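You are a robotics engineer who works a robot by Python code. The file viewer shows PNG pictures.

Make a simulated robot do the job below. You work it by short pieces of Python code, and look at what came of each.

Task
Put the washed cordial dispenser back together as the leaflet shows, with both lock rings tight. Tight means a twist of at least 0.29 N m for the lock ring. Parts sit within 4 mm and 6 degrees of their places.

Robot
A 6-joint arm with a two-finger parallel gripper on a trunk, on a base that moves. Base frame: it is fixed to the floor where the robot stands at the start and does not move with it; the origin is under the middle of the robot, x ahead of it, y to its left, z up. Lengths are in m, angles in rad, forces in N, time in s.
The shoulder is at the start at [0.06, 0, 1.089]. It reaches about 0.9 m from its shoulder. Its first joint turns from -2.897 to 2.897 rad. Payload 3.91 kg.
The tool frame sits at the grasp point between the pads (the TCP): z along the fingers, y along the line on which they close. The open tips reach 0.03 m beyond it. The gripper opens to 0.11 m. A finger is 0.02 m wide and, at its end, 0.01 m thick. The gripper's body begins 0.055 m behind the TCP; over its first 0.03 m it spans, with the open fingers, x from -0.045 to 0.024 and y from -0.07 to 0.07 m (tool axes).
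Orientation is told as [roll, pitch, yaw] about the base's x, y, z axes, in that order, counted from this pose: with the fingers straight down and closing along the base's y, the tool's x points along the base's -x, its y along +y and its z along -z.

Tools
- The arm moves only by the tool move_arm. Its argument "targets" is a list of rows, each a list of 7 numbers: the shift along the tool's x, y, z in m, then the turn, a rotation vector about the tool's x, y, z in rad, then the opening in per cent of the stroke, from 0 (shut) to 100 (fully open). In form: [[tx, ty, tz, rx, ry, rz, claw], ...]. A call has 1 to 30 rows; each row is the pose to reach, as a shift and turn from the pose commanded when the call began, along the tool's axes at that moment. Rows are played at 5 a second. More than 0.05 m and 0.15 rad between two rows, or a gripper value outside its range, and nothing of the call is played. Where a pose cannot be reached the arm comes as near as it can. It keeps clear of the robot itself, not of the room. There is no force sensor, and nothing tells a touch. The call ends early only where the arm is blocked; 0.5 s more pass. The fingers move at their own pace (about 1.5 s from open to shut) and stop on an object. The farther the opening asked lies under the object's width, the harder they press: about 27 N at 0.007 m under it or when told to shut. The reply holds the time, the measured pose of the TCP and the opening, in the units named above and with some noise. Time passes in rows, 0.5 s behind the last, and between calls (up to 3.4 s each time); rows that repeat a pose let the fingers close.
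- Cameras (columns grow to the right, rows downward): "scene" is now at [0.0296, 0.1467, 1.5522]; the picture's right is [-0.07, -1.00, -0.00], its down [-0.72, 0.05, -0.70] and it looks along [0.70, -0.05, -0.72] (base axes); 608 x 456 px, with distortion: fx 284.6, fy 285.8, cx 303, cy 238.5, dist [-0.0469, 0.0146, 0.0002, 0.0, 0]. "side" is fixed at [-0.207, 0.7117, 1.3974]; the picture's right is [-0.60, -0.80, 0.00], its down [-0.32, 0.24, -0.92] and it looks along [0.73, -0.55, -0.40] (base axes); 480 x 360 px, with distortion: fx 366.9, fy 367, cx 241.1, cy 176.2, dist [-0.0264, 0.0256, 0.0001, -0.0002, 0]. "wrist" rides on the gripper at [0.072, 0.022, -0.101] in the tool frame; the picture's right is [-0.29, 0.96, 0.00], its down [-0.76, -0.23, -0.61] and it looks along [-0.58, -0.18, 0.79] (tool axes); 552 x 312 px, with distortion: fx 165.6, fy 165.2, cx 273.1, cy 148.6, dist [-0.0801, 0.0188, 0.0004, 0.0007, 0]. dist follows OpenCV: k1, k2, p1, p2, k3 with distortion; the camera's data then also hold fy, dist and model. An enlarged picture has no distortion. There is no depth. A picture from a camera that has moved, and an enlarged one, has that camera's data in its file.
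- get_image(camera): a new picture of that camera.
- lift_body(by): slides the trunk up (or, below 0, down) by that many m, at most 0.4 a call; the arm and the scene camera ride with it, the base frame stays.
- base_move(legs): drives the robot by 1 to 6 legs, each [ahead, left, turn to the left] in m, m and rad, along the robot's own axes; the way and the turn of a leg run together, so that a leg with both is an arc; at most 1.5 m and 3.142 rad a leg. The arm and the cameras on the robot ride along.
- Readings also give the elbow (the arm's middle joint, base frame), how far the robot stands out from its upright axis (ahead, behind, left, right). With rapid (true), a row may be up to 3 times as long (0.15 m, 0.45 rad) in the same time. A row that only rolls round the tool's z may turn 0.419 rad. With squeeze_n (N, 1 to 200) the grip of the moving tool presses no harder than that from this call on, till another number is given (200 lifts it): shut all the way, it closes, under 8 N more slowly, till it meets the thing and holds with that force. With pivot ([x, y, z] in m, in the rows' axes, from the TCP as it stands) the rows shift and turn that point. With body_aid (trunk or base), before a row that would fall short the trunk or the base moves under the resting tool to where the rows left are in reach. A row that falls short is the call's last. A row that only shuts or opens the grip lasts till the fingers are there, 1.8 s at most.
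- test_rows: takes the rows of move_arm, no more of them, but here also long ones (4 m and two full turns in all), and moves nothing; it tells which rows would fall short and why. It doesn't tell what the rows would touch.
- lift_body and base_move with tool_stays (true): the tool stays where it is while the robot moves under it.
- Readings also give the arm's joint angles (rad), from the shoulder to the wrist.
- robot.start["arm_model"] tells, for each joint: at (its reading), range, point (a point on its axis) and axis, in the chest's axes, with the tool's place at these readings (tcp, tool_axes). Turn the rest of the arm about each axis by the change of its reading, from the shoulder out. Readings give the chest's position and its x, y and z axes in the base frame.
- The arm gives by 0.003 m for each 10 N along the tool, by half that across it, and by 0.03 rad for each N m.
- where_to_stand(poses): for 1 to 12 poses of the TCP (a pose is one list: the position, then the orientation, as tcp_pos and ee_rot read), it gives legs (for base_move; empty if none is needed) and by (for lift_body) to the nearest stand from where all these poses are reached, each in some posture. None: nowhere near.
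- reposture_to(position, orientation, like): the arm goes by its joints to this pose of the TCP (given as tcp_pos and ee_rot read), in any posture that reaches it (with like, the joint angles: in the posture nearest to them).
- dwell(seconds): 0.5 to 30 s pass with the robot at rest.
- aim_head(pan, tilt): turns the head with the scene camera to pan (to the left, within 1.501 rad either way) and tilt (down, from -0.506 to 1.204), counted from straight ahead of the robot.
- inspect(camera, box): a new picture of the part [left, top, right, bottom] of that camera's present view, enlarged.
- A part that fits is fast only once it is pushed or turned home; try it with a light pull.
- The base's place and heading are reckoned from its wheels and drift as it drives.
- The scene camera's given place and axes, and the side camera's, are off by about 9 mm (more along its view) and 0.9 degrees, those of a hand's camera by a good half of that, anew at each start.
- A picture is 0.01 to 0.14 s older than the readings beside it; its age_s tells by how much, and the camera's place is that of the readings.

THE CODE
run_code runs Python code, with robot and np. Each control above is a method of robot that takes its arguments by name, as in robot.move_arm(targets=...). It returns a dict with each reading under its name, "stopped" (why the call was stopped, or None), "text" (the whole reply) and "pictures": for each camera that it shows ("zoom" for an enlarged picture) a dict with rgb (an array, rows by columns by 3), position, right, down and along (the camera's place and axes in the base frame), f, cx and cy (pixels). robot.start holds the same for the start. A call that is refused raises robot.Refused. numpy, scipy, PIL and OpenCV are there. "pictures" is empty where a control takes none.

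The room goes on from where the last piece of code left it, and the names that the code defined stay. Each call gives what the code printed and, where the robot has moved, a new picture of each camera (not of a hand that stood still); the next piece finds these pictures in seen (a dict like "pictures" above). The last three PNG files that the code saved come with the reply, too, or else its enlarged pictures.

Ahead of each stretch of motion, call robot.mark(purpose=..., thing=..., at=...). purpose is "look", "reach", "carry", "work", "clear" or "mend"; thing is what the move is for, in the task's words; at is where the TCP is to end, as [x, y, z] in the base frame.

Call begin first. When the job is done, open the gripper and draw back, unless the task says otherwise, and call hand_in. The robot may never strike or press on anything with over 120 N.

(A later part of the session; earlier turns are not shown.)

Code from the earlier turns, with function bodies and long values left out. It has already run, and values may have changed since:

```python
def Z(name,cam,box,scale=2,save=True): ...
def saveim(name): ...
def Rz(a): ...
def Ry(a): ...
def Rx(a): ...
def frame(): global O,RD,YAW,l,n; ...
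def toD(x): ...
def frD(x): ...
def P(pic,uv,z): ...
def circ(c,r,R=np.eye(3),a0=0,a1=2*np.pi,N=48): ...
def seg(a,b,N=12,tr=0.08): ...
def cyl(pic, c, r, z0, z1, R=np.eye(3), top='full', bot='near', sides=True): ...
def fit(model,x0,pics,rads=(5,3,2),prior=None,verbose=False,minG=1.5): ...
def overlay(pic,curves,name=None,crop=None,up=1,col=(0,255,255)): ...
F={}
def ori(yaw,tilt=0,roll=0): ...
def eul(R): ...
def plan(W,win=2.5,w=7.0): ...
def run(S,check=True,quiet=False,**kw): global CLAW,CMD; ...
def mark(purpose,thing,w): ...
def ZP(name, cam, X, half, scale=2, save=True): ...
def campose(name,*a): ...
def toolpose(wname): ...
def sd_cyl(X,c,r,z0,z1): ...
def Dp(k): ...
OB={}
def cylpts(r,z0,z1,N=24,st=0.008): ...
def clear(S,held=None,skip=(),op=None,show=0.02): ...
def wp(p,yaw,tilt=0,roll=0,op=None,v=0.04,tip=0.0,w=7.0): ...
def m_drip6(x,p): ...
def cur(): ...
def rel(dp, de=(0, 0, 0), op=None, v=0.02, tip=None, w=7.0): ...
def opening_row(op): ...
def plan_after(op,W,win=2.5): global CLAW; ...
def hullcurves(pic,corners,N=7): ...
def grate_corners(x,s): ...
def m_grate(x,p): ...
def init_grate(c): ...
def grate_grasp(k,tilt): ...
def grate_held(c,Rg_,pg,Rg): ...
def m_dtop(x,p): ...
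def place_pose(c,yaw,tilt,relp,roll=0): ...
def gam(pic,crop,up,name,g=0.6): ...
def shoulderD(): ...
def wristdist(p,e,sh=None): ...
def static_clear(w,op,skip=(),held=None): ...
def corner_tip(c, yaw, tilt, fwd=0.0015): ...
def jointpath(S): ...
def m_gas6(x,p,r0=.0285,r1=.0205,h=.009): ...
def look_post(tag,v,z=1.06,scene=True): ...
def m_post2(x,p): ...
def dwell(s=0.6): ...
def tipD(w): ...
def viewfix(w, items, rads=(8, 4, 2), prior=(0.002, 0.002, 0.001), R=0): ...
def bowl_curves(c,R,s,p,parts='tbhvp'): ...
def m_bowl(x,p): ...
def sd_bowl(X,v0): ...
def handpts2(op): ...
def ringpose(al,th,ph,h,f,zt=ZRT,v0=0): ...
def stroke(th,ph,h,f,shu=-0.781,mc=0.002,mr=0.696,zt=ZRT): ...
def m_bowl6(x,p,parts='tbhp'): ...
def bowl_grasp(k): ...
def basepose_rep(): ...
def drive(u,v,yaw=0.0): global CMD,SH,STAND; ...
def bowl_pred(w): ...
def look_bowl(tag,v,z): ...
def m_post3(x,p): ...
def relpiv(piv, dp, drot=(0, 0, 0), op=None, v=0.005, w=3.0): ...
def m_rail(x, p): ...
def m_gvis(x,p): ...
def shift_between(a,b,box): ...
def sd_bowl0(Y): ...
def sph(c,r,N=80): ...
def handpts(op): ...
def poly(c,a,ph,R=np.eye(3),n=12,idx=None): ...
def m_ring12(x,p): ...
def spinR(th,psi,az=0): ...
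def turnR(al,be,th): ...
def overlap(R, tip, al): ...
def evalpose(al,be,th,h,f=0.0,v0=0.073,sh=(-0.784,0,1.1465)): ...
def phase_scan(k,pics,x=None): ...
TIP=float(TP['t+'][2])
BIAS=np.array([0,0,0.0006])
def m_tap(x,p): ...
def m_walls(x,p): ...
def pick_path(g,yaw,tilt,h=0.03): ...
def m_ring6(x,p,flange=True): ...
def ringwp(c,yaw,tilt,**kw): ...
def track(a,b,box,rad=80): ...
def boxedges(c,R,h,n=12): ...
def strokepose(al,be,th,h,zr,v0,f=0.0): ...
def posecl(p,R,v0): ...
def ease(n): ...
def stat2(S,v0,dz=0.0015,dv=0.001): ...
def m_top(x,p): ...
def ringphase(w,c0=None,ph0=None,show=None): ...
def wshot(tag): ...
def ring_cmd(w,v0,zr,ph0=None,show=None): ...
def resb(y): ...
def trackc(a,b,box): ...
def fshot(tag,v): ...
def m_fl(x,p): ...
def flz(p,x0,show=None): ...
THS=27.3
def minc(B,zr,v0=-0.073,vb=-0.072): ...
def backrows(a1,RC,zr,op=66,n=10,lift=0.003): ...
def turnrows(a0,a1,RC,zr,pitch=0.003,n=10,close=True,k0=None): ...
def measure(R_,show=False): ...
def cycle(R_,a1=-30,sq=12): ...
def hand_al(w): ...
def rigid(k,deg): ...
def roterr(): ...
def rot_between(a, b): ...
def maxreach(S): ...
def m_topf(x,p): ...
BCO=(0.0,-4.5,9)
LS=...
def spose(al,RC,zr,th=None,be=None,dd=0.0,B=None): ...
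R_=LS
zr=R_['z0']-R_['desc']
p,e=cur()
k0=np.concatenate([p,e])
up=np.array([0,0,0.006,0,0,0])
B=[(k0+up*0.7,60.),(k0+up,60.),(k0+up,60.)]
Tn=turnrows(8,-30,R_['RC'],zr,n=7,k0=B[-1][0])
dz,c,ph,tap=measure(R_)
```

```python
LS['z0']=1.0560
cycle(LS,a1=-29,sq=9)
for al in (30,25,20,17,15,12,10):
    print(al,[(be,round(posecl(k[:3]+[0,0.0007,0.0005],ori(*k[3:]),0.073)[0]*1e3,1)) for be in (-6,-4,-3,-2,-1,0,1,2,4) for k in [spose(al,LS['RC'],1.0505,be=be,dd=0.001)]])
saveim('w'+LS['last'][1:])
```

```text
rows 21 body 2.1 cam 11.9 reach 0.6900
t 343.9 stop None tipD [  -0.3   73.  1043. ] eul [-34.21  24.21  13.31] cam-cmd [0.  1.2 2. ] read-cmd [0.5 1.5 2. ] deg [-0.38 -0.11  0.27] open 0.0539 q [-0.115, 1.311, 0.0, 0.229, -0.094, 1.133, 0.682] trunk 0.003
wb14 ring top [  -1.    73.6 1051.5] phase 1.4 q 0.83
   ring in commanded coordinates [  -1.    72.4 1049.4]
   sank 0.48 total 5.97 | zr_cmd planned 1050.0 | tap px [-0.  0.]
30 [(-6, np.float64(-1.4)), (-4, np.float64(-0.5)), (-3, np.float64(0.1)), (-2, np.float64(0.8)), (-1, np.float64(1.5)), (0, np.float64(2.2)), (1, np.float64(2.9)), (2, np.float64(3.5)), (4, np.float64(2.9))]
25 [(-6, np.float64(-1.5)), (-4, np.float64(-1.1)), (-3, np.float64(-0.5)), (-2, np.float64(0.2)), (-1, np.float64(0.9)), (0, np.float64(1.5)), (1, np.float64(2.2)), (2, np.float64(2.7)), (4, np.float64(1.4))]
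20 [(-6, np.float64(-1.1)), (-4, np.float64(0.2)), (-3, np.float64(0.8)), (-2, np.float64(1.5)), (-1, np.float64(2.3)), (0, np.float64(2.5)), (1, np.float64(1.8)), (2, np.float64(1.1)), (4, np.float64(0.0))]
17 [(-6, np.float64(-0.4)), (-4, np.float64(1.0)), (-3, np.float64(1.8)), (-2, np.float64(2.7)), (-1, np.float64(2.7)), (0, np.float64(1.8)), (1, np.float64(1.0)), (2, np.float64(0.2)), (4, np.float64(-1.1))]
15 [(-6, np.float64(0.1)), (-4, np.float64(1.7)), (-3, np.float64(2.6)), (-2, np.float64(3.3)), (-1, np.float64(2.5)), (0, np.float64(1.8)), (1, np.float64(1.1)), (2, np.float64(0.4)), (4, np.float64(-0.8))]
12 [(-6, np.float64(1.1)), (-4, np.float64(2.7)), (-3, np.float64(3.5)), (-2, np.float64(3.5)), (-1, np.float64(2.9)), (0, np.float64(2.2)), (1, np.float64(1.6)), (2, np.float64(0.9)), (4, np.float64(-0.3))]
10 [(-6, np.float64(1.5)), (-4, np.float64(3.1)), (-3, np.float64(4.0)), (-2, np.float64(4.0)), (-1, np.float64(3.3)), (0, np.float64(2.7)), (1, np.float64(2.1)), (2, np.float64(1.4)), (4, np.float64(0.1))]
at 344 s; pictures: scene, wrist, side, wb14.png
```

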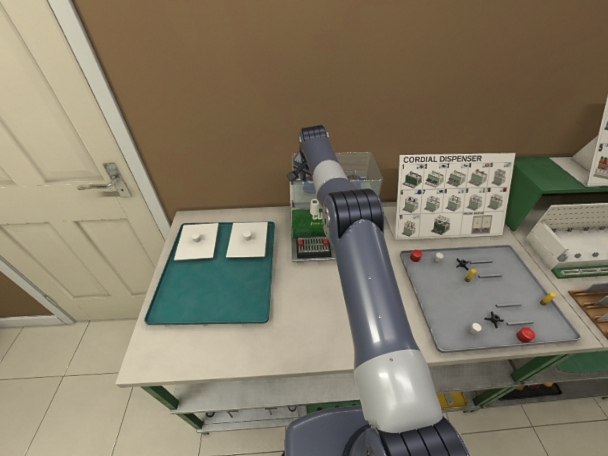

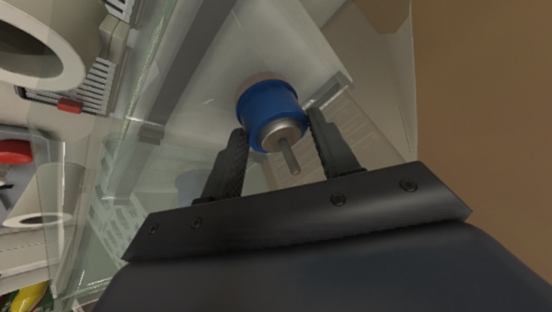

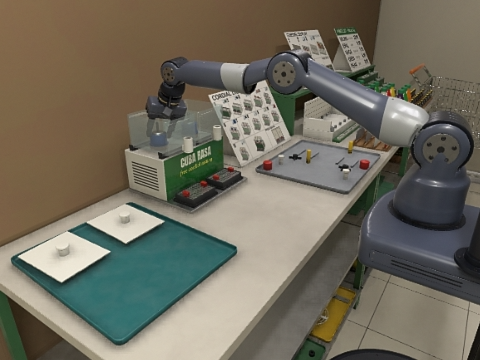

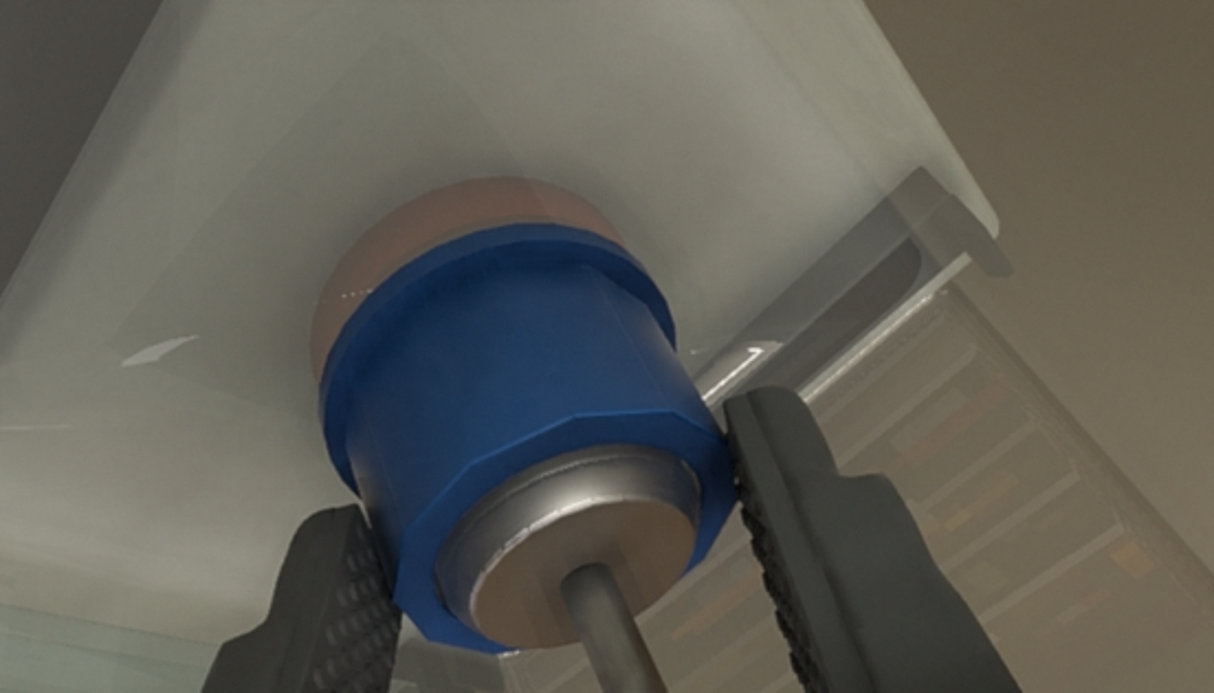

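```python
RC=np.array([-0.0014,0.0723]); zr=1.0505
B=backrows(31.2,RC,zr); bef=lambda al: np.interp(al,[11,12,15,17,20,25,31.2],[-4.2,-3.3,-1.8,-1.2,-0.2,1.7,3.7])
d=spose(31.2,RC,zr,be=bef(31.2),dd=0.0005)-B[-1][0]; B=B[:1]+[(k+d*((i+1)/10)**2,cl) for i,(k,cl) in enumerate(B[1:])]
Tn=[(B[-1][0],0.)]+[(spose(al,RC,zr,be=bef(al),dd=0.0005),0.) for al in (29,25.5,22,19,16.5,14.3,12.5,11)]
print([round(posecl(k[:3]+[0,0.0007,0.0005],ori(*k[3:]),0.073)[0]*1e3,1) for k,cl in B+Tn]); stat2(B+Tn,0.073,0.0005,0.0007)
mark('work','lock ring',dict(p=Tn[-1][0][:3]))
run(B+Tn,squeeze_n=25); print(roterr()); LS['exp']=0.0; dz,c,ph,tap=measure(LS); print('hand angle',hand_al('w'+LS['last'][1:]))
saveim('w'+LS['last'][1:])
```

```text
[np.float64(2.4), np.float64(2.3), np.float64(3.5), np.float64(4.0), np.float64(4.2), np.float64(6.1), np.float64(4.6), np.float64(5.0), np.float64(3.2), np.float64(2.7), np.float64(3.9), np.float64(3.9), np.float64(3.8), np.float64(2.9), np.float64(3.1), np.float64(3.1), np.float64(3.2), np.float64(3.6), np.float64(3.5), np.float64(3.0)]
rows 20 body 2.3 cam 12.1 reach 0.6903
t 349.2 stop None tipD [   1.8   72.2 1044.6] eul [15.66 25.53 -8.78] cam-cmd [ 2.5 -0.1 -0.6] read-cmd [ 1.   0.3 -1.4] deg [-0.3   0.42  0.79] open 0.0528 q [-0.113, 1.323, 0.0, 0.199, -0.089, 1.157, -0.11] trunk 0.003
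(array([-0.3 ,  0.42,  0.79]), array([-0.23,  0.41,  0.84]))
wb15 ring top [   1.    72.5 1051.7] phase -13.5 q 0.88
   ring in commanded coordinates [  -1.4   72.6 1052.4]
   sank 0.02 total 5.99 | zr_cmd planned 1050.0 | tap px [-0.1 -0. ]
hand angle 11.856276839622087
at 349 s; pictures: scene, wrist, side, wb15.png
```

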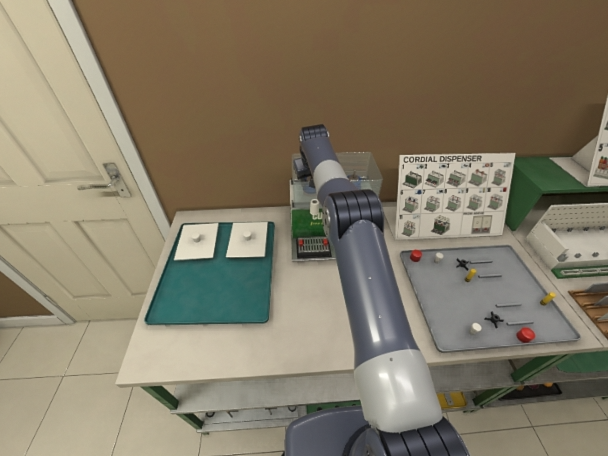

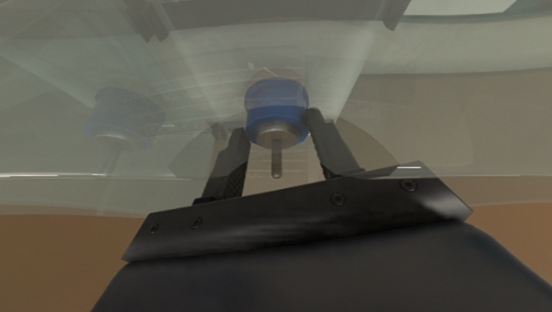

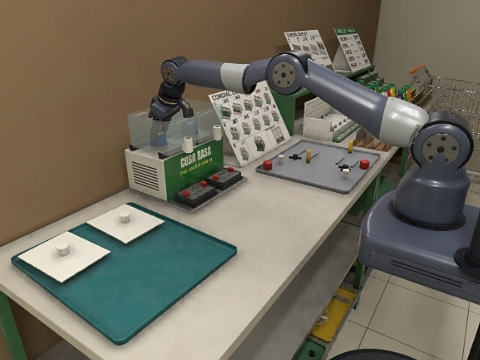

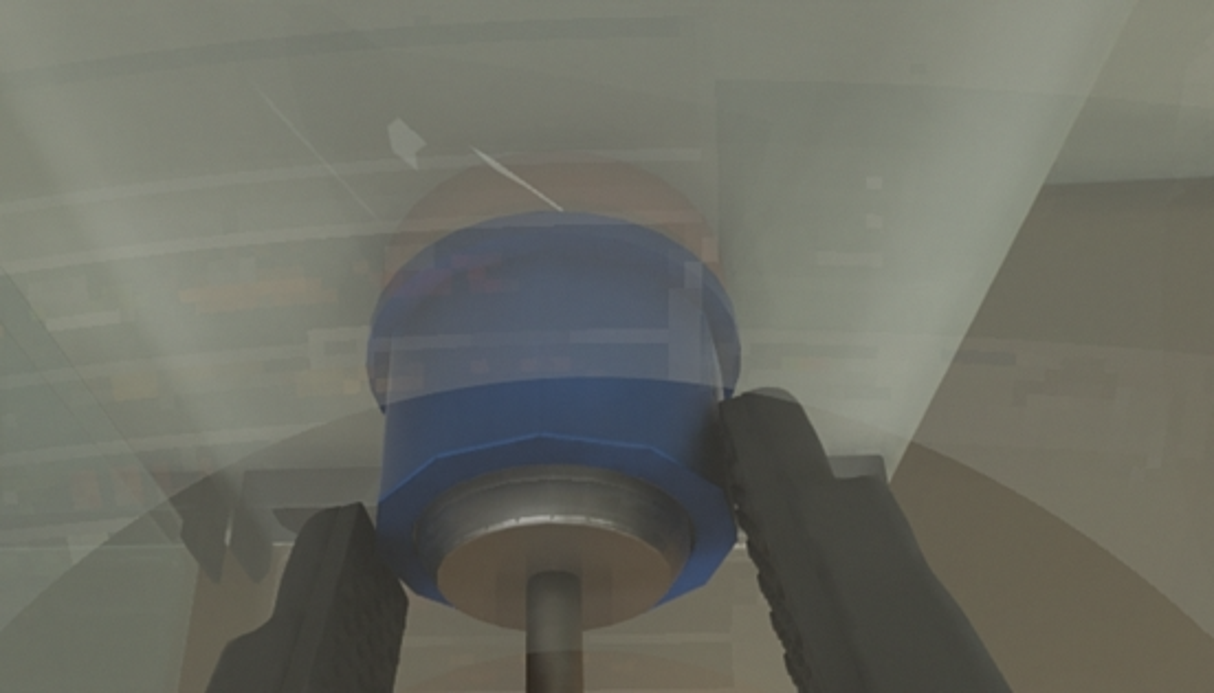

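```python
for k in ('imA','imB','whA','whB','piA','piB','reA','reB','tL','tR'): print(k,np.round(Dp(k)*1e3,1),np.round(F[k][1][3:],4))
Z('l7','scene',[415,175,465,215],2)
ZP('iA','scene',Dp('imA'),22,2); ZP('iB','scene',Dp('imB'),22,2)
```

```text
imA [-242.5 -430.3  874.2] [0.0098 0.0042 0.0178]
imB [-449.6 -433.   874.2] [0.0098 0.0043 0.018 ]
whA [-221.7 -346.7  890.7] [0.0118 0.0077 0.033 ]
whB [-481.6 -350.1  890.6] [0.0118 0.0078 0.0331]
piA [-305.7 -418.3  908.5] [0.0076 0.0512]
piB [-406.  -617.1  908.5] [0.0076 0.0511]
reA [-202.4 -276.9  883.1] [0.017  0.0268]
reB [-506.2 -491.   883.2] [0.017  0.0268]
tL [-125.3   73.  1057.7] [0.0135 0.0081]
tR [-125.   -73.  1057.8] [0.0135 0.0081]
at 349 s; pictures: l7.png, iA.png, iB.png
```

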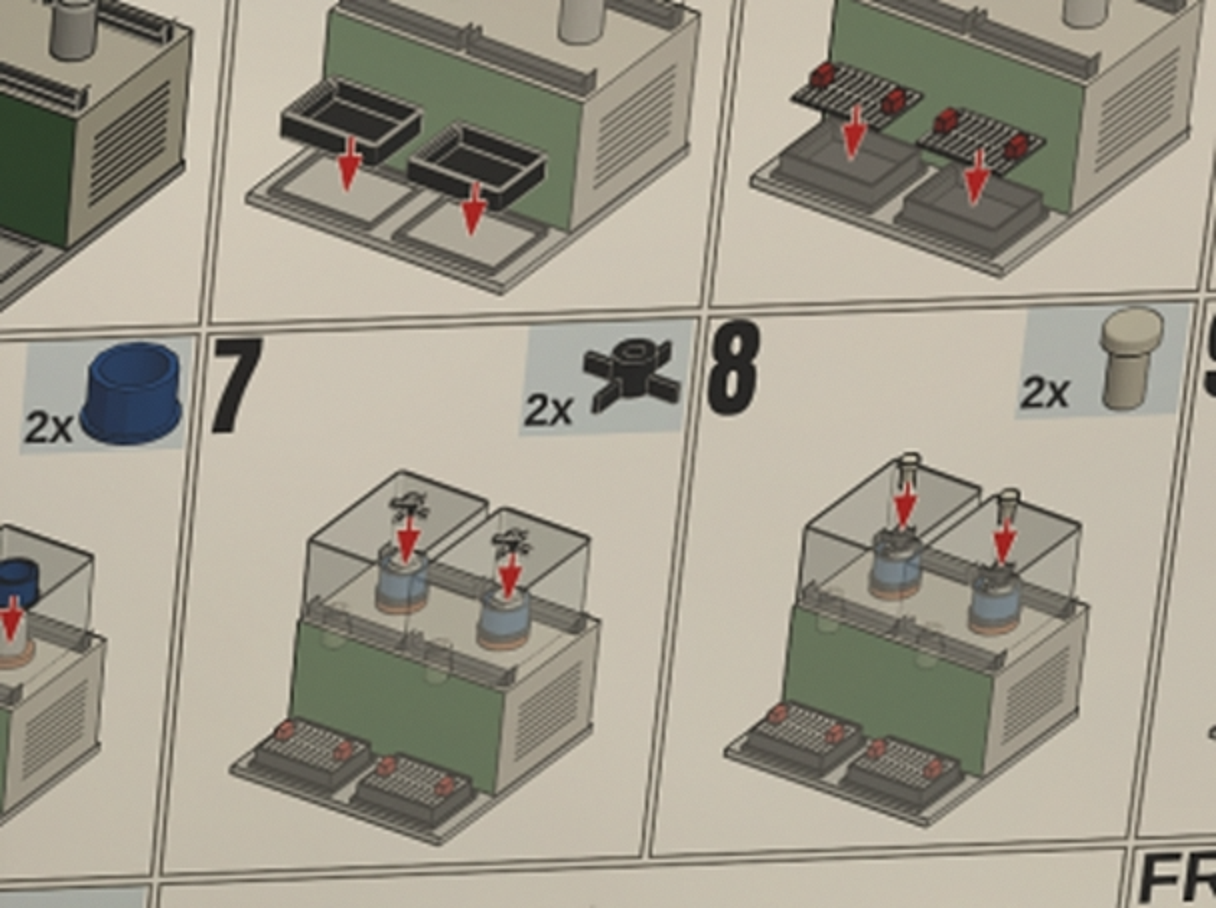

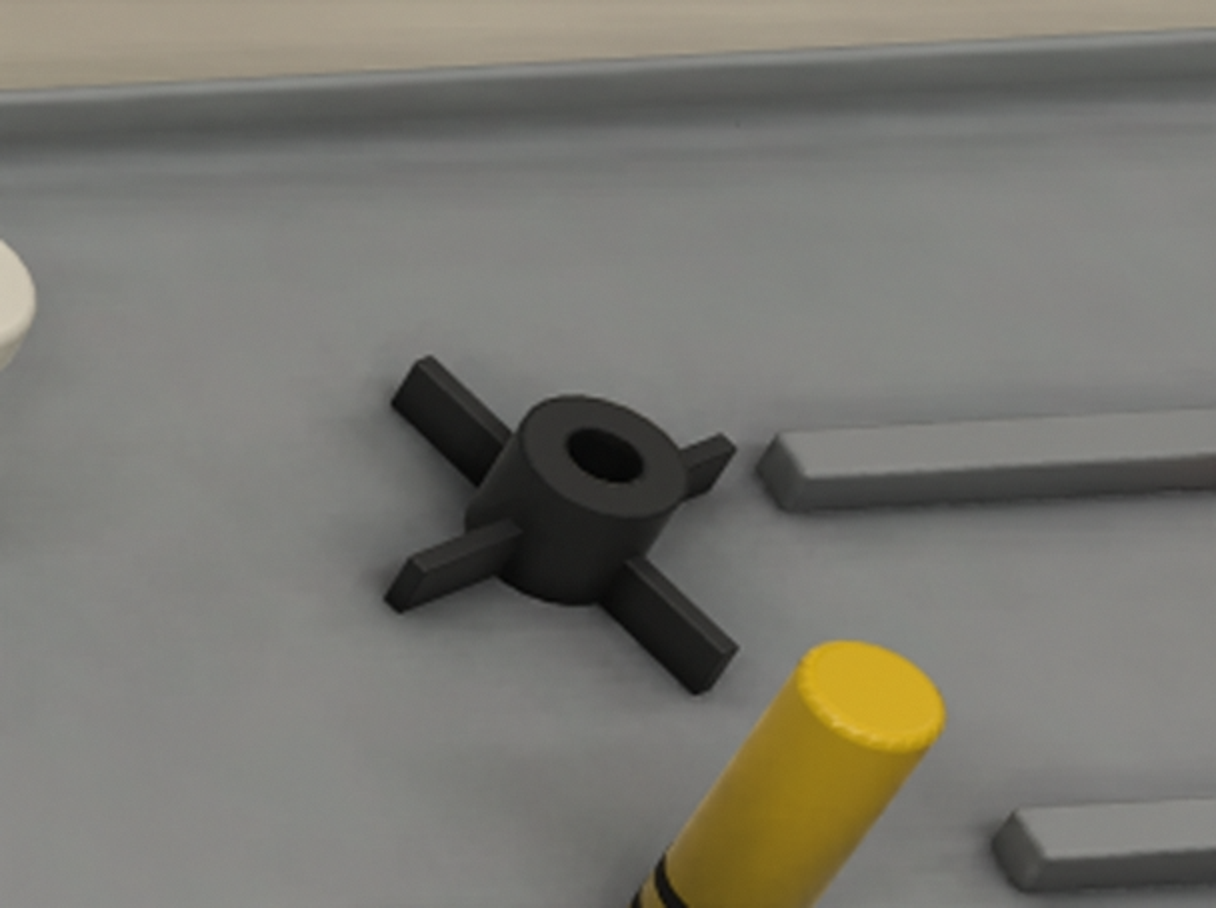

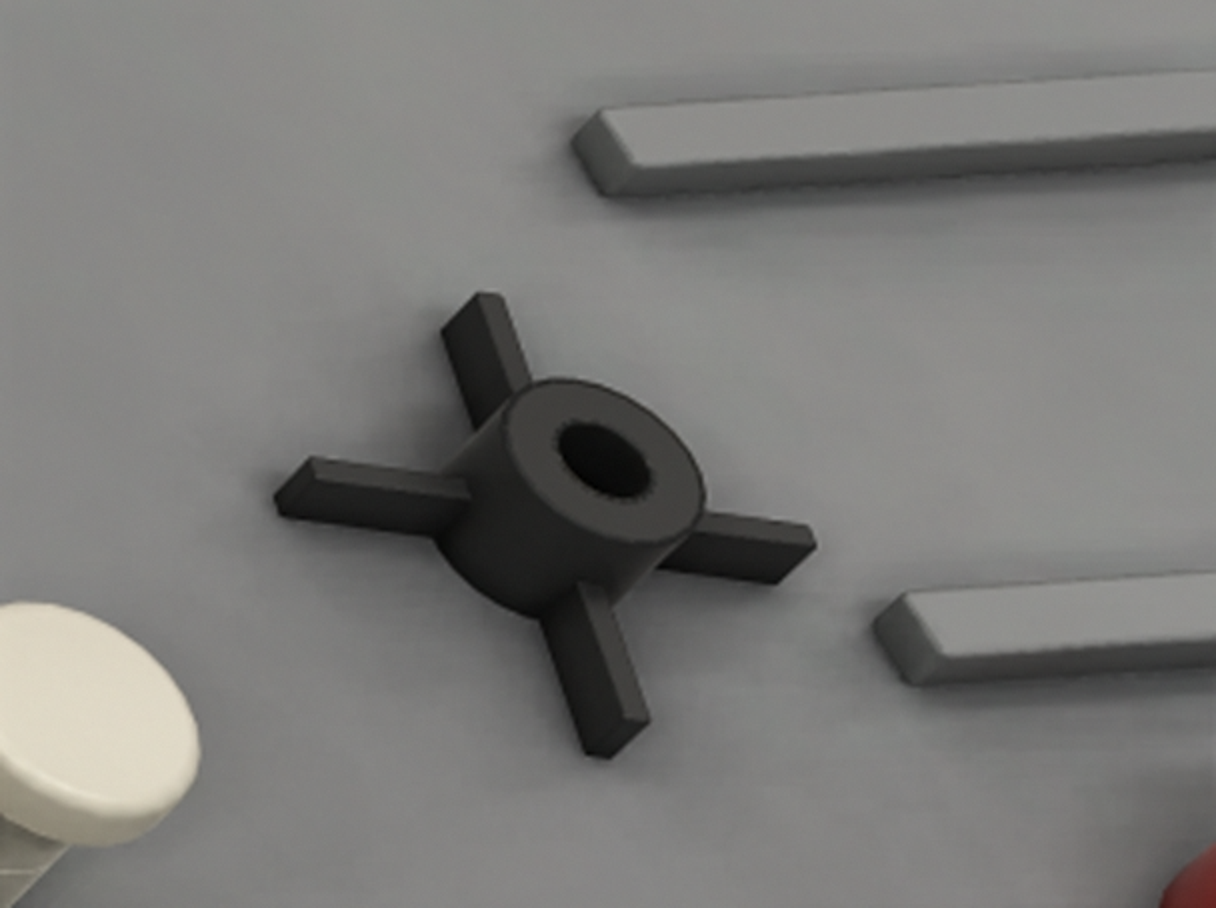

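```python
for nm,pts in (('iA',[(423,359),(412,560),(733,652),(730,441)]),('iB',[(491,294),(313,466),(638,720),(813,536)])):
    X=np.array([toD(P(nm,q,0.8568+0.0075)) for q in pts]); c=X.mean(0); print(nm,np.round(c*1e3,1),[(round(np.hypot(*(x-c)[:2])*1e3,1),round(np.degrees(np.arctan2((x-c)[1],(x-c)[0])),1)) for x in X])
VD=dict(r=0.026,t=0.0015,h=0.0075)
def vanes(c,ph,R=np.eye(3),r=None,t=None,h=None,p=None):
    r=VD['r'] if r is None else r; t=VD['t'] if t is None else t; h=VD['h'] if h is None else h; out=[]; o=campose(p)[0]
    for i in range(4):
        Q=R@Rz(ph+i*np.pi/2); f=lambda a,b,z: c+Q@np.array([a,b,z-0.0178]); cam=Q.T@(o-c); s=np.sign(cam[1])
        L=[seg(f(.012,-s*t,h),f(r,-s*t,h),8,0.08),seg(f(.012,s*t,0),f(r,s*t,0),8,0.08),seg(f(r,-s*t,h),f(r,s*t,h),3,0.2) if cam[0]<r else seg(f(r,-t,0),f(r,t,0),3,0.2),seg(f(r,s*t if cam[0]<r else -s*t,0),f(r,s*t if cam[0]<r else -s*t,h),4,0.15)]
        out+=L
    return out
def m_impv(x,p): return cyl(p,x[:3],.0097,-.0178,0,bot=None)+[circ(x[:3],.0043)]+vanes(x[:3],x[3],r=x[4],t=x[5],h=x[6],p=p)
IM={}
for nm,k,ph in (('iA','imA',-52),('iB','imB',-9)):
    x=fit(m_impv,[*F[k][1][:3],YAW+np.radians(ph),.026,.0015,.0075],[nm],rads=(14,8,4,2),prior=[.002,.002,.0002,1,.002,.001,.002]); IM[k]=x
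    print(k,np.round(toD(x[:3])*1e3,1),round(np.degrees(x[3]-YAW),1),np.round(x[4:]*1e3,1),fit.q); overlay(nm,m_impv(x,nm),'o_'+nm)
```

```text
iA [-242.5 -430.5  864.3] [(np.float64(25.7), np.float64(19.8)), (np.float64(26.0), np.float64(108.0)), (np.float64(26.2), np.float64(-160.1)), (np.float64(26.0), np.float64(-70.8))]
iB [-450.1 -432.9  864.3] [(np.float64(25.8), np.float64(-12.7)), (np.float64(25.9), np.float64(77.1)), (np.float64(25.9), np.float64(167.3)), (np.float64(25.9), np.float64(-102.5))]
imA [-243.1 -430.   874.2] -56.3 [24.6  0.7  4.1] 0.7839195979899497
imB [-450.4 -432.3  874.2] -12.5 [25.8  1.4  8.6] 0.8617511520737328
at 349 s; pictures: o_iA.png, o_iB.png
```

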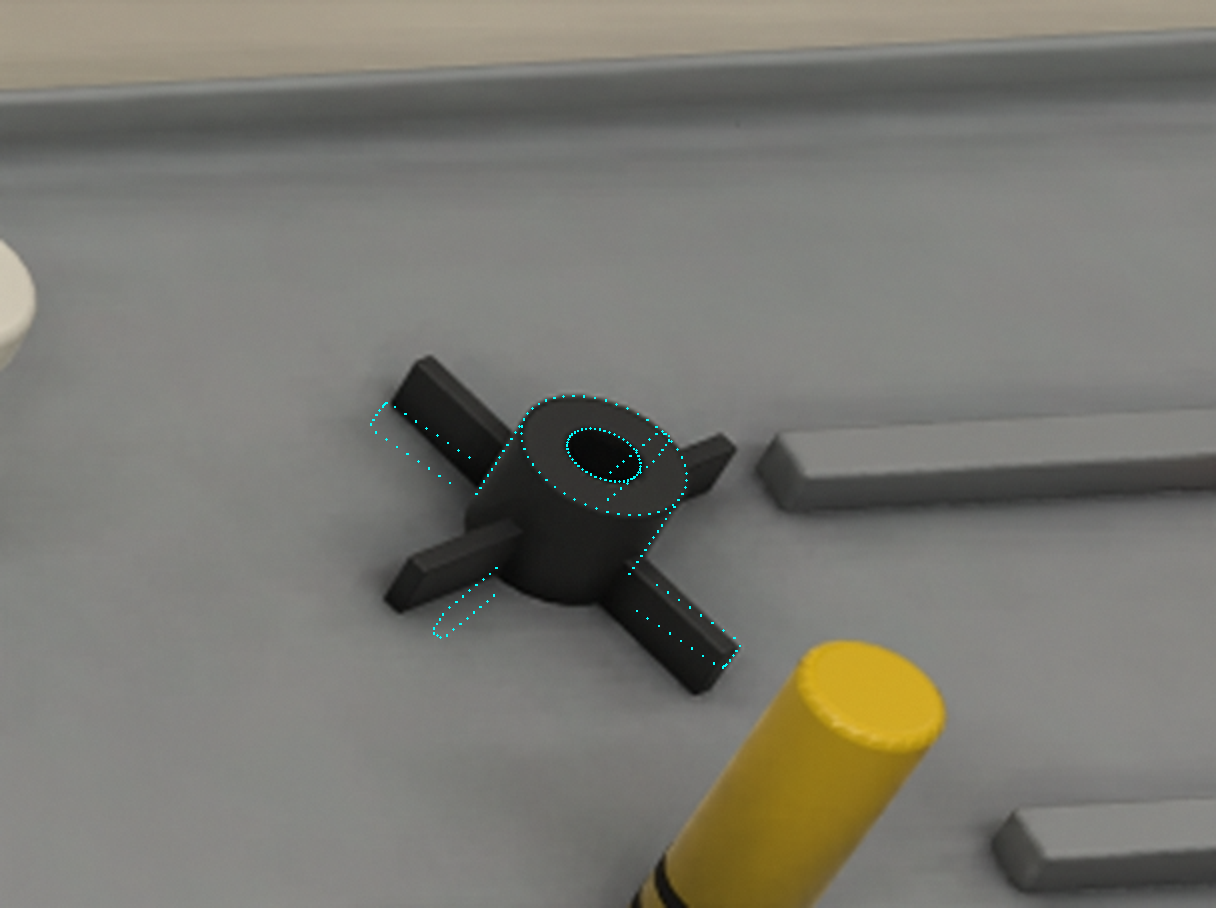

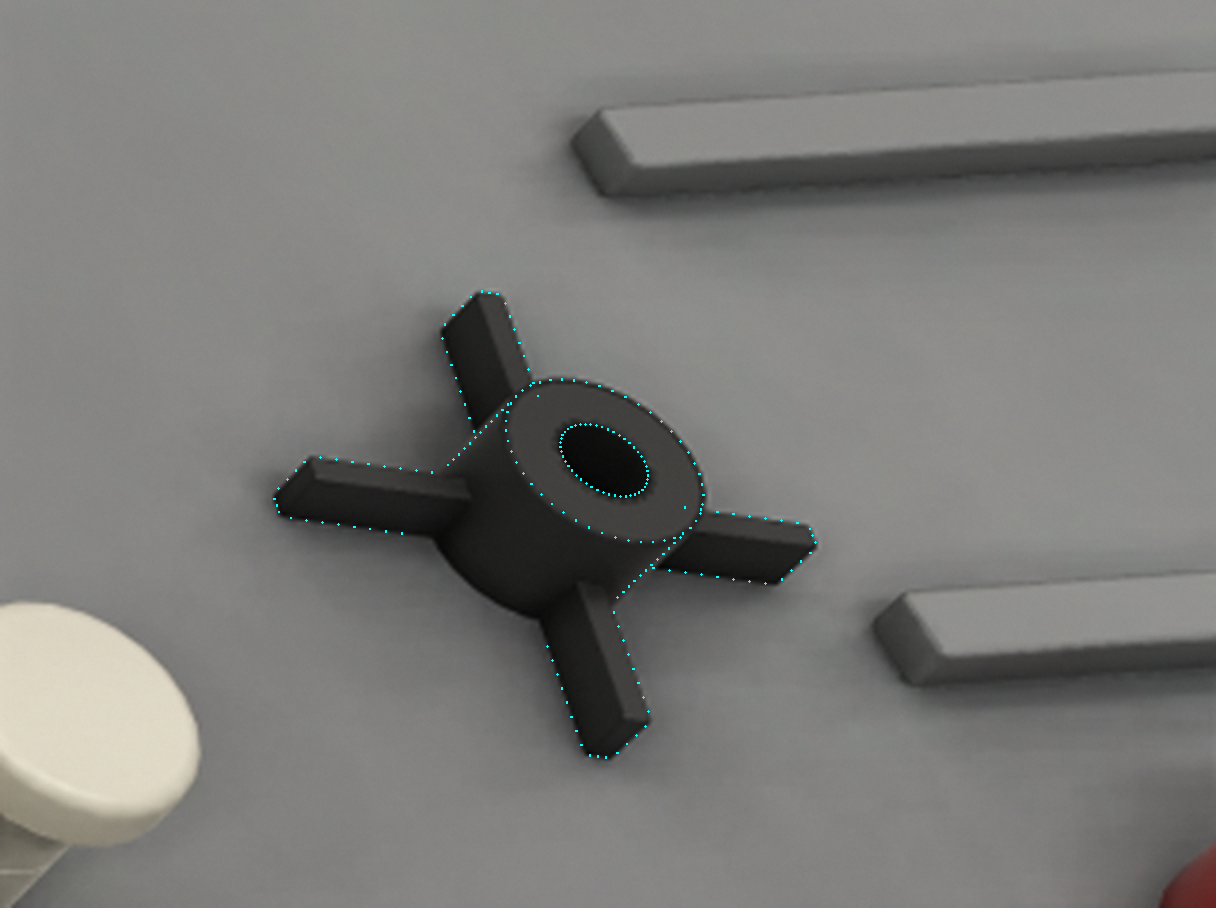

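```python
VD.update(r=0.0258,t=0.0014,h=0.0086)
def m_impv(x,p): return cyl(p,x[:3],.0097,-.0178,0,bot=None)+[circ(x[:3],.0043)]+vanes(x[:3],x[3],p=p)
IM['imA']=fit(m_impv,[*F['imA'][1][:3],YAW+np.radians(-70.7)],['iA'],rads=(8,4,2),prior=[.002,.002,.0002,1]); IM['imB']=IM['imB'][:4]
cI=toD(IM['imA'][:3]); yI=np.degrees(IM['imA'][3]-YAW); print(cI,yI,fit.q); TI=31.0
for s in (1,-1): OB['ring%+d'%s]=(lambda W,s=s: sd_cyl(W,[0.0005,0.073*s],0.027,1.016,1.051))
p,e=cur(); t0=p+ori(*e)[:,2]*TIP
W=[wp(t0+[-0.001,0,0.016],6,27.5,-3.5,v=0.012,tip=TIP),wp([-0.022,0.073,1.11],0,29,0,v=0.03,tip=TIP),wp([-0.07,0.066,1.165],-3,29,v=0.04,tip=TIP),wp([-0.17,-0.05,1.16],-20,30,v=0.045,op=42,tip=TIP),wp(cI+[-0.035,0.07,0.125],-62,TI,v=0.045,tip=TIP),wp(cI+[0,0.005,0.05],yI,TI,v=0.035,tip=TIP),wp(cI+[0,0,0.014],yI,TI,v=0.02,tip=TIP)]
S=plan_after(66,W); clear(S[1:],show=0.03); print(maxreach(S)); jointpath(S)
```

```text
[-0.2431 -0.43    0.8742] -70.47993575075267 0.8691588785046729
rows 24 near: {'fing-table': (np.float64(25.7), 23), 'fing-posts': (np.float64(12.4), 0), 'fing-trayrim': (np.float64(29.4), 22), 'fing-piA': (np.float64(13.0), 23), 'fing-imA': (np.float64(8.3), 23), 'fing-setL': (np.float64(11.3), 0), 'fing-ring+1': (np.float64(5.3), 0), 'body-setR': (np.float64(23.3), 0), 'body-setL': (np.float64(4.3), 0), 'cam-setL': (np.float64(25.1), 0)}
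0.69
joint min [-0.11  0.6   0.    0.2  -0.58  0.58 -0.11] max [ 0.57  1.32  0.    1.37 -0.06  1.16  1.08] step [0.06 0.11 0.   0.16 0.04 0.06 0.07] err 0.0
at 349 s; pictures: none, as the robot has not moved
```

```python
W[3]['op']=38
S=plan_after(66,W)
mark('clear','lock ring',W[2]); run(S[:1],quiet=True)
mark('reach','impeller',wp(cI+[0,0,-0.0065],yI,TI,tip=TIP)); run(S[1:])
def wz(tag,box=(215,60,345,150),sc=2.2): return Z(tag,'wrist',list(box),sc,save=False)
def incmd(w,X):
    pT,RT=toolpose(w); p,e=cur(); return p+ori(*e)@(RT.T@(X-pT))
wz('wI0'); x=fit(m_impv,IM['imA'],['wI0'],rads=(20,10,5,2),prior=[.003,.003,.001,1]); print(np.round(toD(x[:3])*1e3,1),np.degrees(x[3]-YAW),fit.q); cc=incmd('wI0',x[:3]); print(np.round(cc*1e3,1)); xI=x
overlay('wI0',m_impv(x,'wI0'),'o1'); ZP('dT2','side',[-0.03,0,1.06],50,2.5)
```

```text
t 355.5 stop None tipD [-244.6 -430.2  887.9] eul [-70.59  31.22   0.01] cam-cmd [-1.5 -0.1  0.2] read-cmd [-1.1  0.4  1.1] deg [-0.21 -0.08 -0.11] open 0.0376 q [0.565, 1.213, 0.0, 0.956, -0.592, 0.609, 1.096] trunk 0.003
[-243.4 -428.4  873.7] -70.23419605685406 0.8990384615384616
[-242.  -428.2  873.4]
at 356 s; pictures: scene, wrist, side, o1.png, dT2.png
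```

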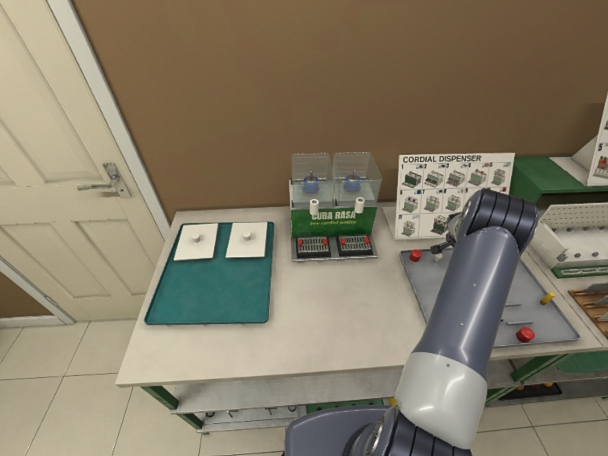

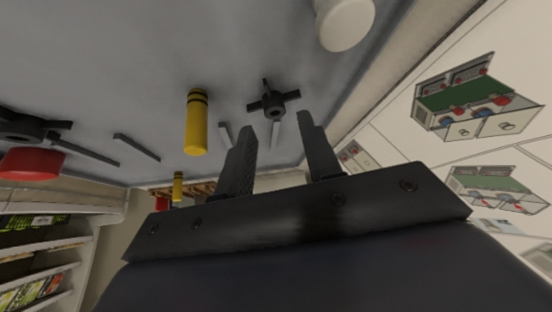

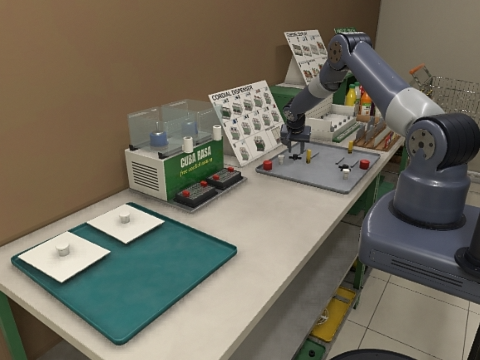

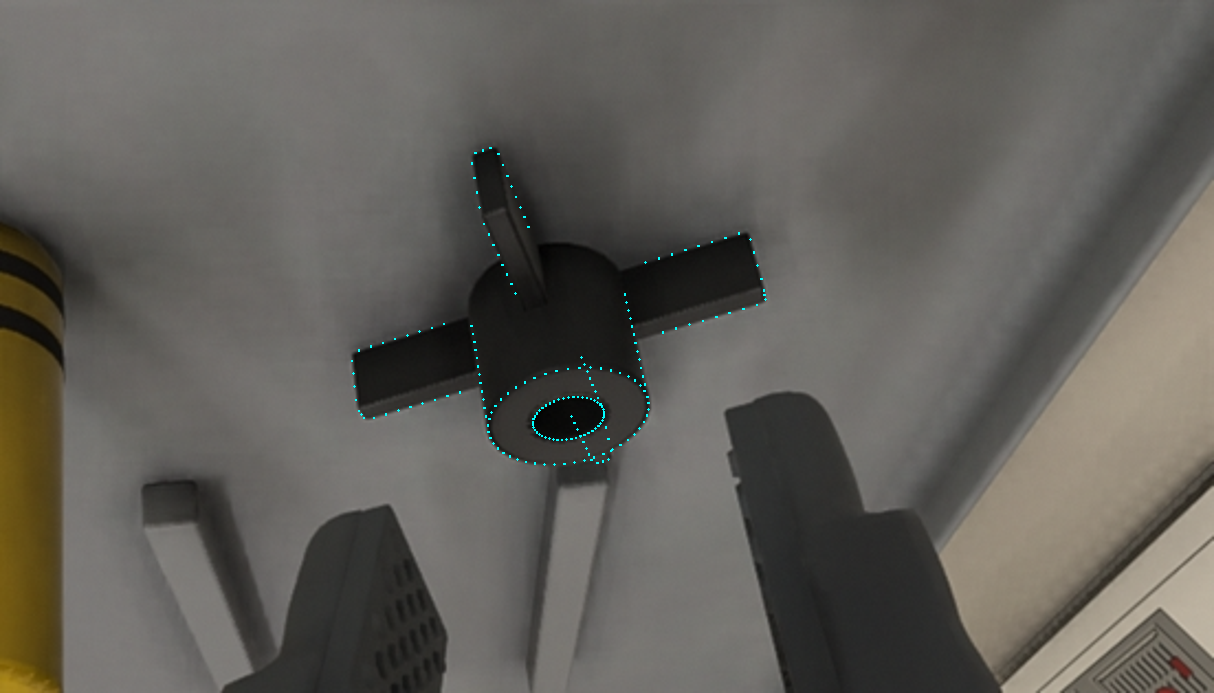

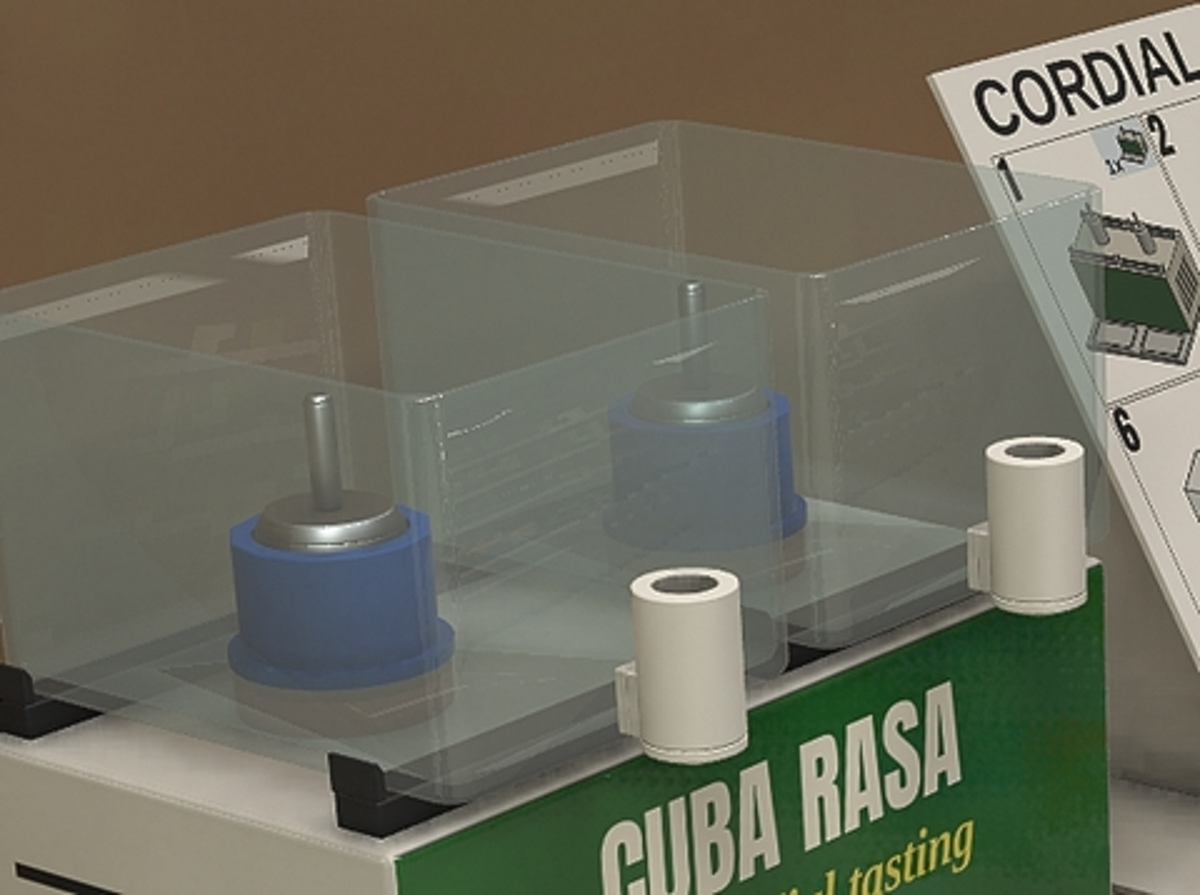

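```python
def fwd(y): return np.array([np.cos(np.radians(y)),np.sin(np.radians(y)),0])
S=plan([wp(cc+BIAS+fwd(yI)*0.0005+[0,0,-0.0064],-70.2,TI,v=0.01,tip=TIP)]); clear(S,skip=('imA',),show=0.02)
run(S+[(S[-1][0],0.)],squeeze_n=15)
wz('wI1')
def m_imp6(x,p):
    R=Rx(x[4])@Ry(x[5]); V=vanes(x[:3],x[3],R,p=p); o=campose(p)[0]
    keep=[i for i in range(4) if ((R@Rz(x[3]+i*np.pi/2)[:,0])@(o-x[:3]))/np.linalg.norm((o-x[:3])[:2])>-0.7]
    return cyl(p,x[:3],.0097,-.0178,0,R,bot='near')+[circ(x[:3],.0043,R)]+[V[4*i+j] for i in keep for j in range(4)]
x=fit(m_imp6,[*xI,0,0],['wI1'],rads=(14,8,4,2),prior=[.003,.003,.002,.1,.02,.02]); print(np.round(toD(x[:3])*1e3,1),np.degrees(x[3]-YAW),np.degrees(x[4:]),fit.q)
pT,RT=toolpose('wI1'); relp=RT.T@(x[:3]-pT); print(relp,'tip depth',(x[2]-(pT+RT[:,2]*TIP)[2])*1e3); overlay('wI1',m_imp6(x,'wI1'),'o1'); xI1=x
```

```text
rows 5 near: {'fing-table': (np.float64(5.1), 4), 'fing-piA': (np.float64(14.7), 1)}
t 358.0 stop None tipD [-243.  -428.9  868.1] eul [-70.47  30.88  -0.19] cam-cmd [-1.  -0.3  1.1] read-cmd [-1.2  0.4  1.6] deg [ 0.06  0.2  -0.37] open 0.0193 q [0.562, 1.258, 0.0, 0.934, -0.607, 0.599, 1.117] trunk 0.003
[-243.  -428.5  874.8] -70.42814703796775 [0.1856 0.3952] 0.8256410256410256
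[-0.0031  0.0001  0.0207] tip depth 6.683257804407372
at 358 s; pictures: scene, wrist, side, o1.png
```

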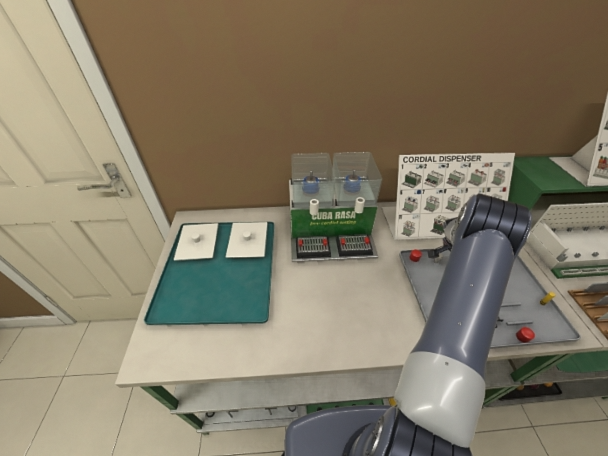

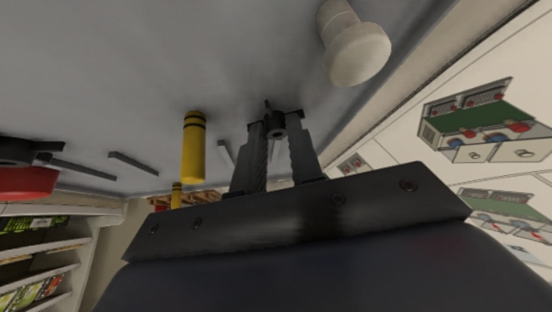

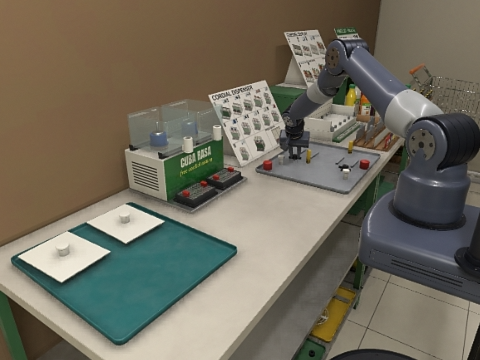

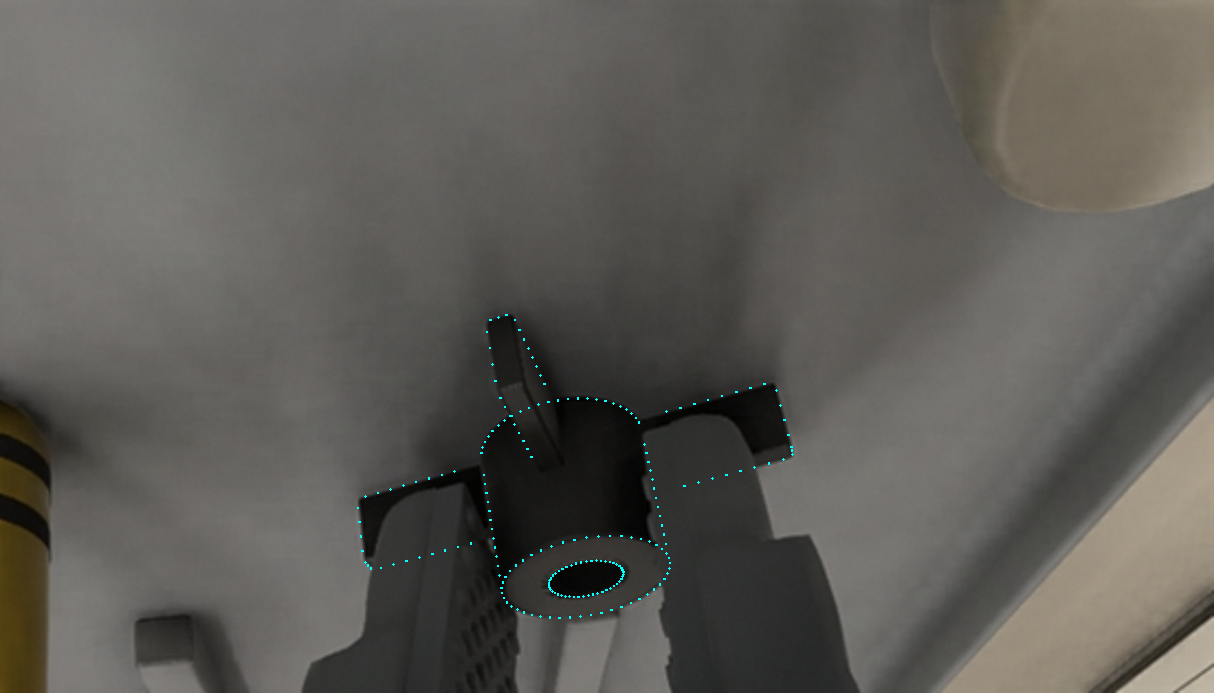

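```python
def sshot(tag,v): return ZP(tag,'side',[0,v,1.09],14,2.5,save=False)
sshot('shR',-0.073); sshot('shL',0.073); ZP('scR','scene',[0,-0.073,1.08],20,2,save=False); ZP('scL','scene',[0,0.073,1.08],20,2,save=False)
def m_shaft(x,p): return cyl(p,x[:3],.0035,-.028,-.001,top=None,bot=None)+cyl(p,x[:3],.0027,-.001,0,top='far',bot=None,sides=False)
SHF={}
for k,v in (('R',-0.073),('L',0.073)):
    x=fit(m_shaft,frD(np.array([0.0005,v,1.0865])),['sh'+k,'sc'+k],rads=(10,5,3),prior=[.002,.002,.002],minG=0.8); SHF[k]=x; print(k,np.round(toD(x)*1e3,2),fit.q)
OB.pop('imA',None)
Rg=RD.T@toolpose('wI1')[1]
def heldpts(X): return X@Rg+relp
held=heldpts(np.concatenate([cylpts(.0097,-.0178,0),cylpts(.026,-.0178,-.009)]))
p,e=cur(); c0=p+ori(*e)@relp
W=[ringwp(c0+[0,0,0.055],-70.2,TI,v=0.025),ringwp(c0+[-0.005,0.06,0.14],-58,TI,v=0.045),ringwp([-0.185,-0.17,1.145],-18,TI,v=0.045),ringwp([-0.125,-0.085,1.165],-2,31.5,v=0.04),ringwp([-0.055,-0.074,1.150],0,33,v=0.035),ringwp([-0.02,-0.0738,1.123],0,32,v=0.02),ringwp([-0.001,-0.0738,1.116],0,TI,v=0.012),ringwp([-0.001,-0.0738,1.1085],0,TI,v=0.006)]
S=plan(W); clear(S,held=held,op=0.02,show=0.025); print(maxreach(S)); jointpath(S)
overlay('shR',m_shaft(SHF['R'],'shR'),'o1')
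```

```text
R [   0.7   -72.7  1086.19] 0.5185185185185185
L [   0.55   72.49 1084.41] 0.6304347826086957
rows 23 near: {'fing-table': (np.float64(7.7), 0), 'fing-posts': (np.float64(13.6), 22), 'fing-piA': (np.float64(24.7), 0), 'held-table': (np.float64(1.6), 0), 'held-posts': (np.float64(6.3), 22), 'held-setR': (np.float64(17.0), 15)}
0.6858
joint min [ 0.11  0.64  0.    0.28 -0.61  0.6  -0.15] max [0.56 1.26 0.   1.27 0.08 1.12 1.12] step [0.05 0.1  0.   0.13 0.07 0.05 0.13] err 0.0
at 358 s; pictures: o1.png
```

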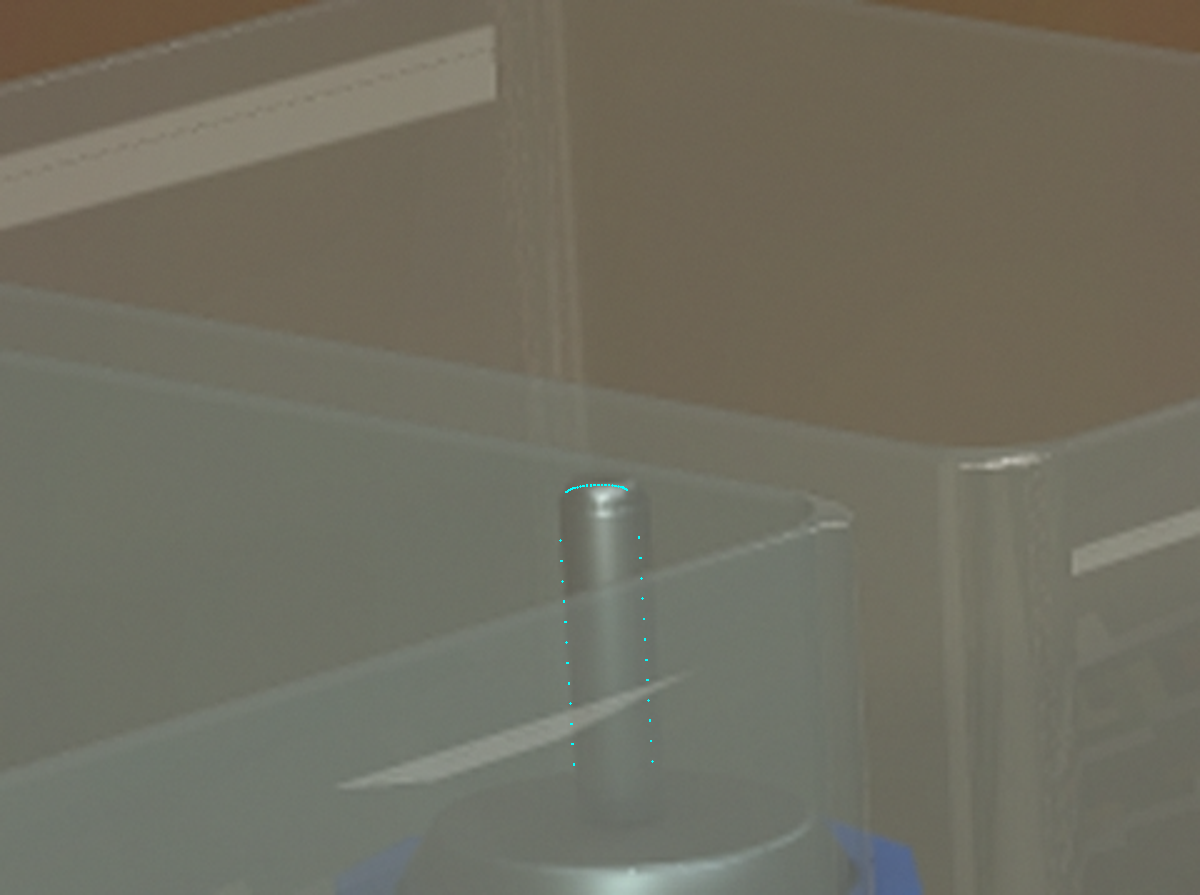

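```python
def m_shaft(x,p,r=0.004): return cyl(p,x[:3],r if len(x)<4 else x[3],-.028,-.002,top=None,bot=None)+cyl(p,x[:3],.0027,-.001,0,top='far',bot=None,sides=False)
for k,v in (('R',-0.073),('L',0.073)):
    x=fit(m_shaft,[*frD(np.array([0.0005,v,1.087])),0.004],['sh'+k,'sc'+k],rads=(5,3),prior=[.002,.002,.002,.001],minG=0.8); SHF[k]=x[:3]; print(k,np.round(toD(x[:3])*1e3,2),x[3],fit.q)
overlay('shL',m_shaft(SHF['L'],'shL'),'o1')
W[-1]=ringwp([-0.001,-0.0738,1.1095],0,TI,v=0.006); S=plan(W)
mark('carry','impeller',ringwp([0,-0.073,1.074],0,TI))
run(S); wz('wI2'); sshot('dI2',-0.073); ZP('sI2','scene',[0,-0.073,1.08],20,2,save=False)
saveim('wI2'); saveim('dI2')
```

```text
R [   0.46  -73.11 1087.41] 0.003988804386145639 0.845360824742268
L [   0.65   73.   1087.39] 0.003978232337750397 0.8383838383838383
t 363.2 stop None tipD [   2.1  -74.  1103.3] eul [-0.24 30.88 -0.06] cam-cmd [ 2.8 -0.   1.1] read-cmd [ 0.1 -0.1  1.3] deg [-0.05  0.12 -0.27] open 0.0192 q [0.11, 1.213, 0.0, 0.267, 0.059, 1.124, -0.119] trunk 0.003
at 363 s; pictures: scene, wrist, side, o1.png, wI2.png, dI2.png
```

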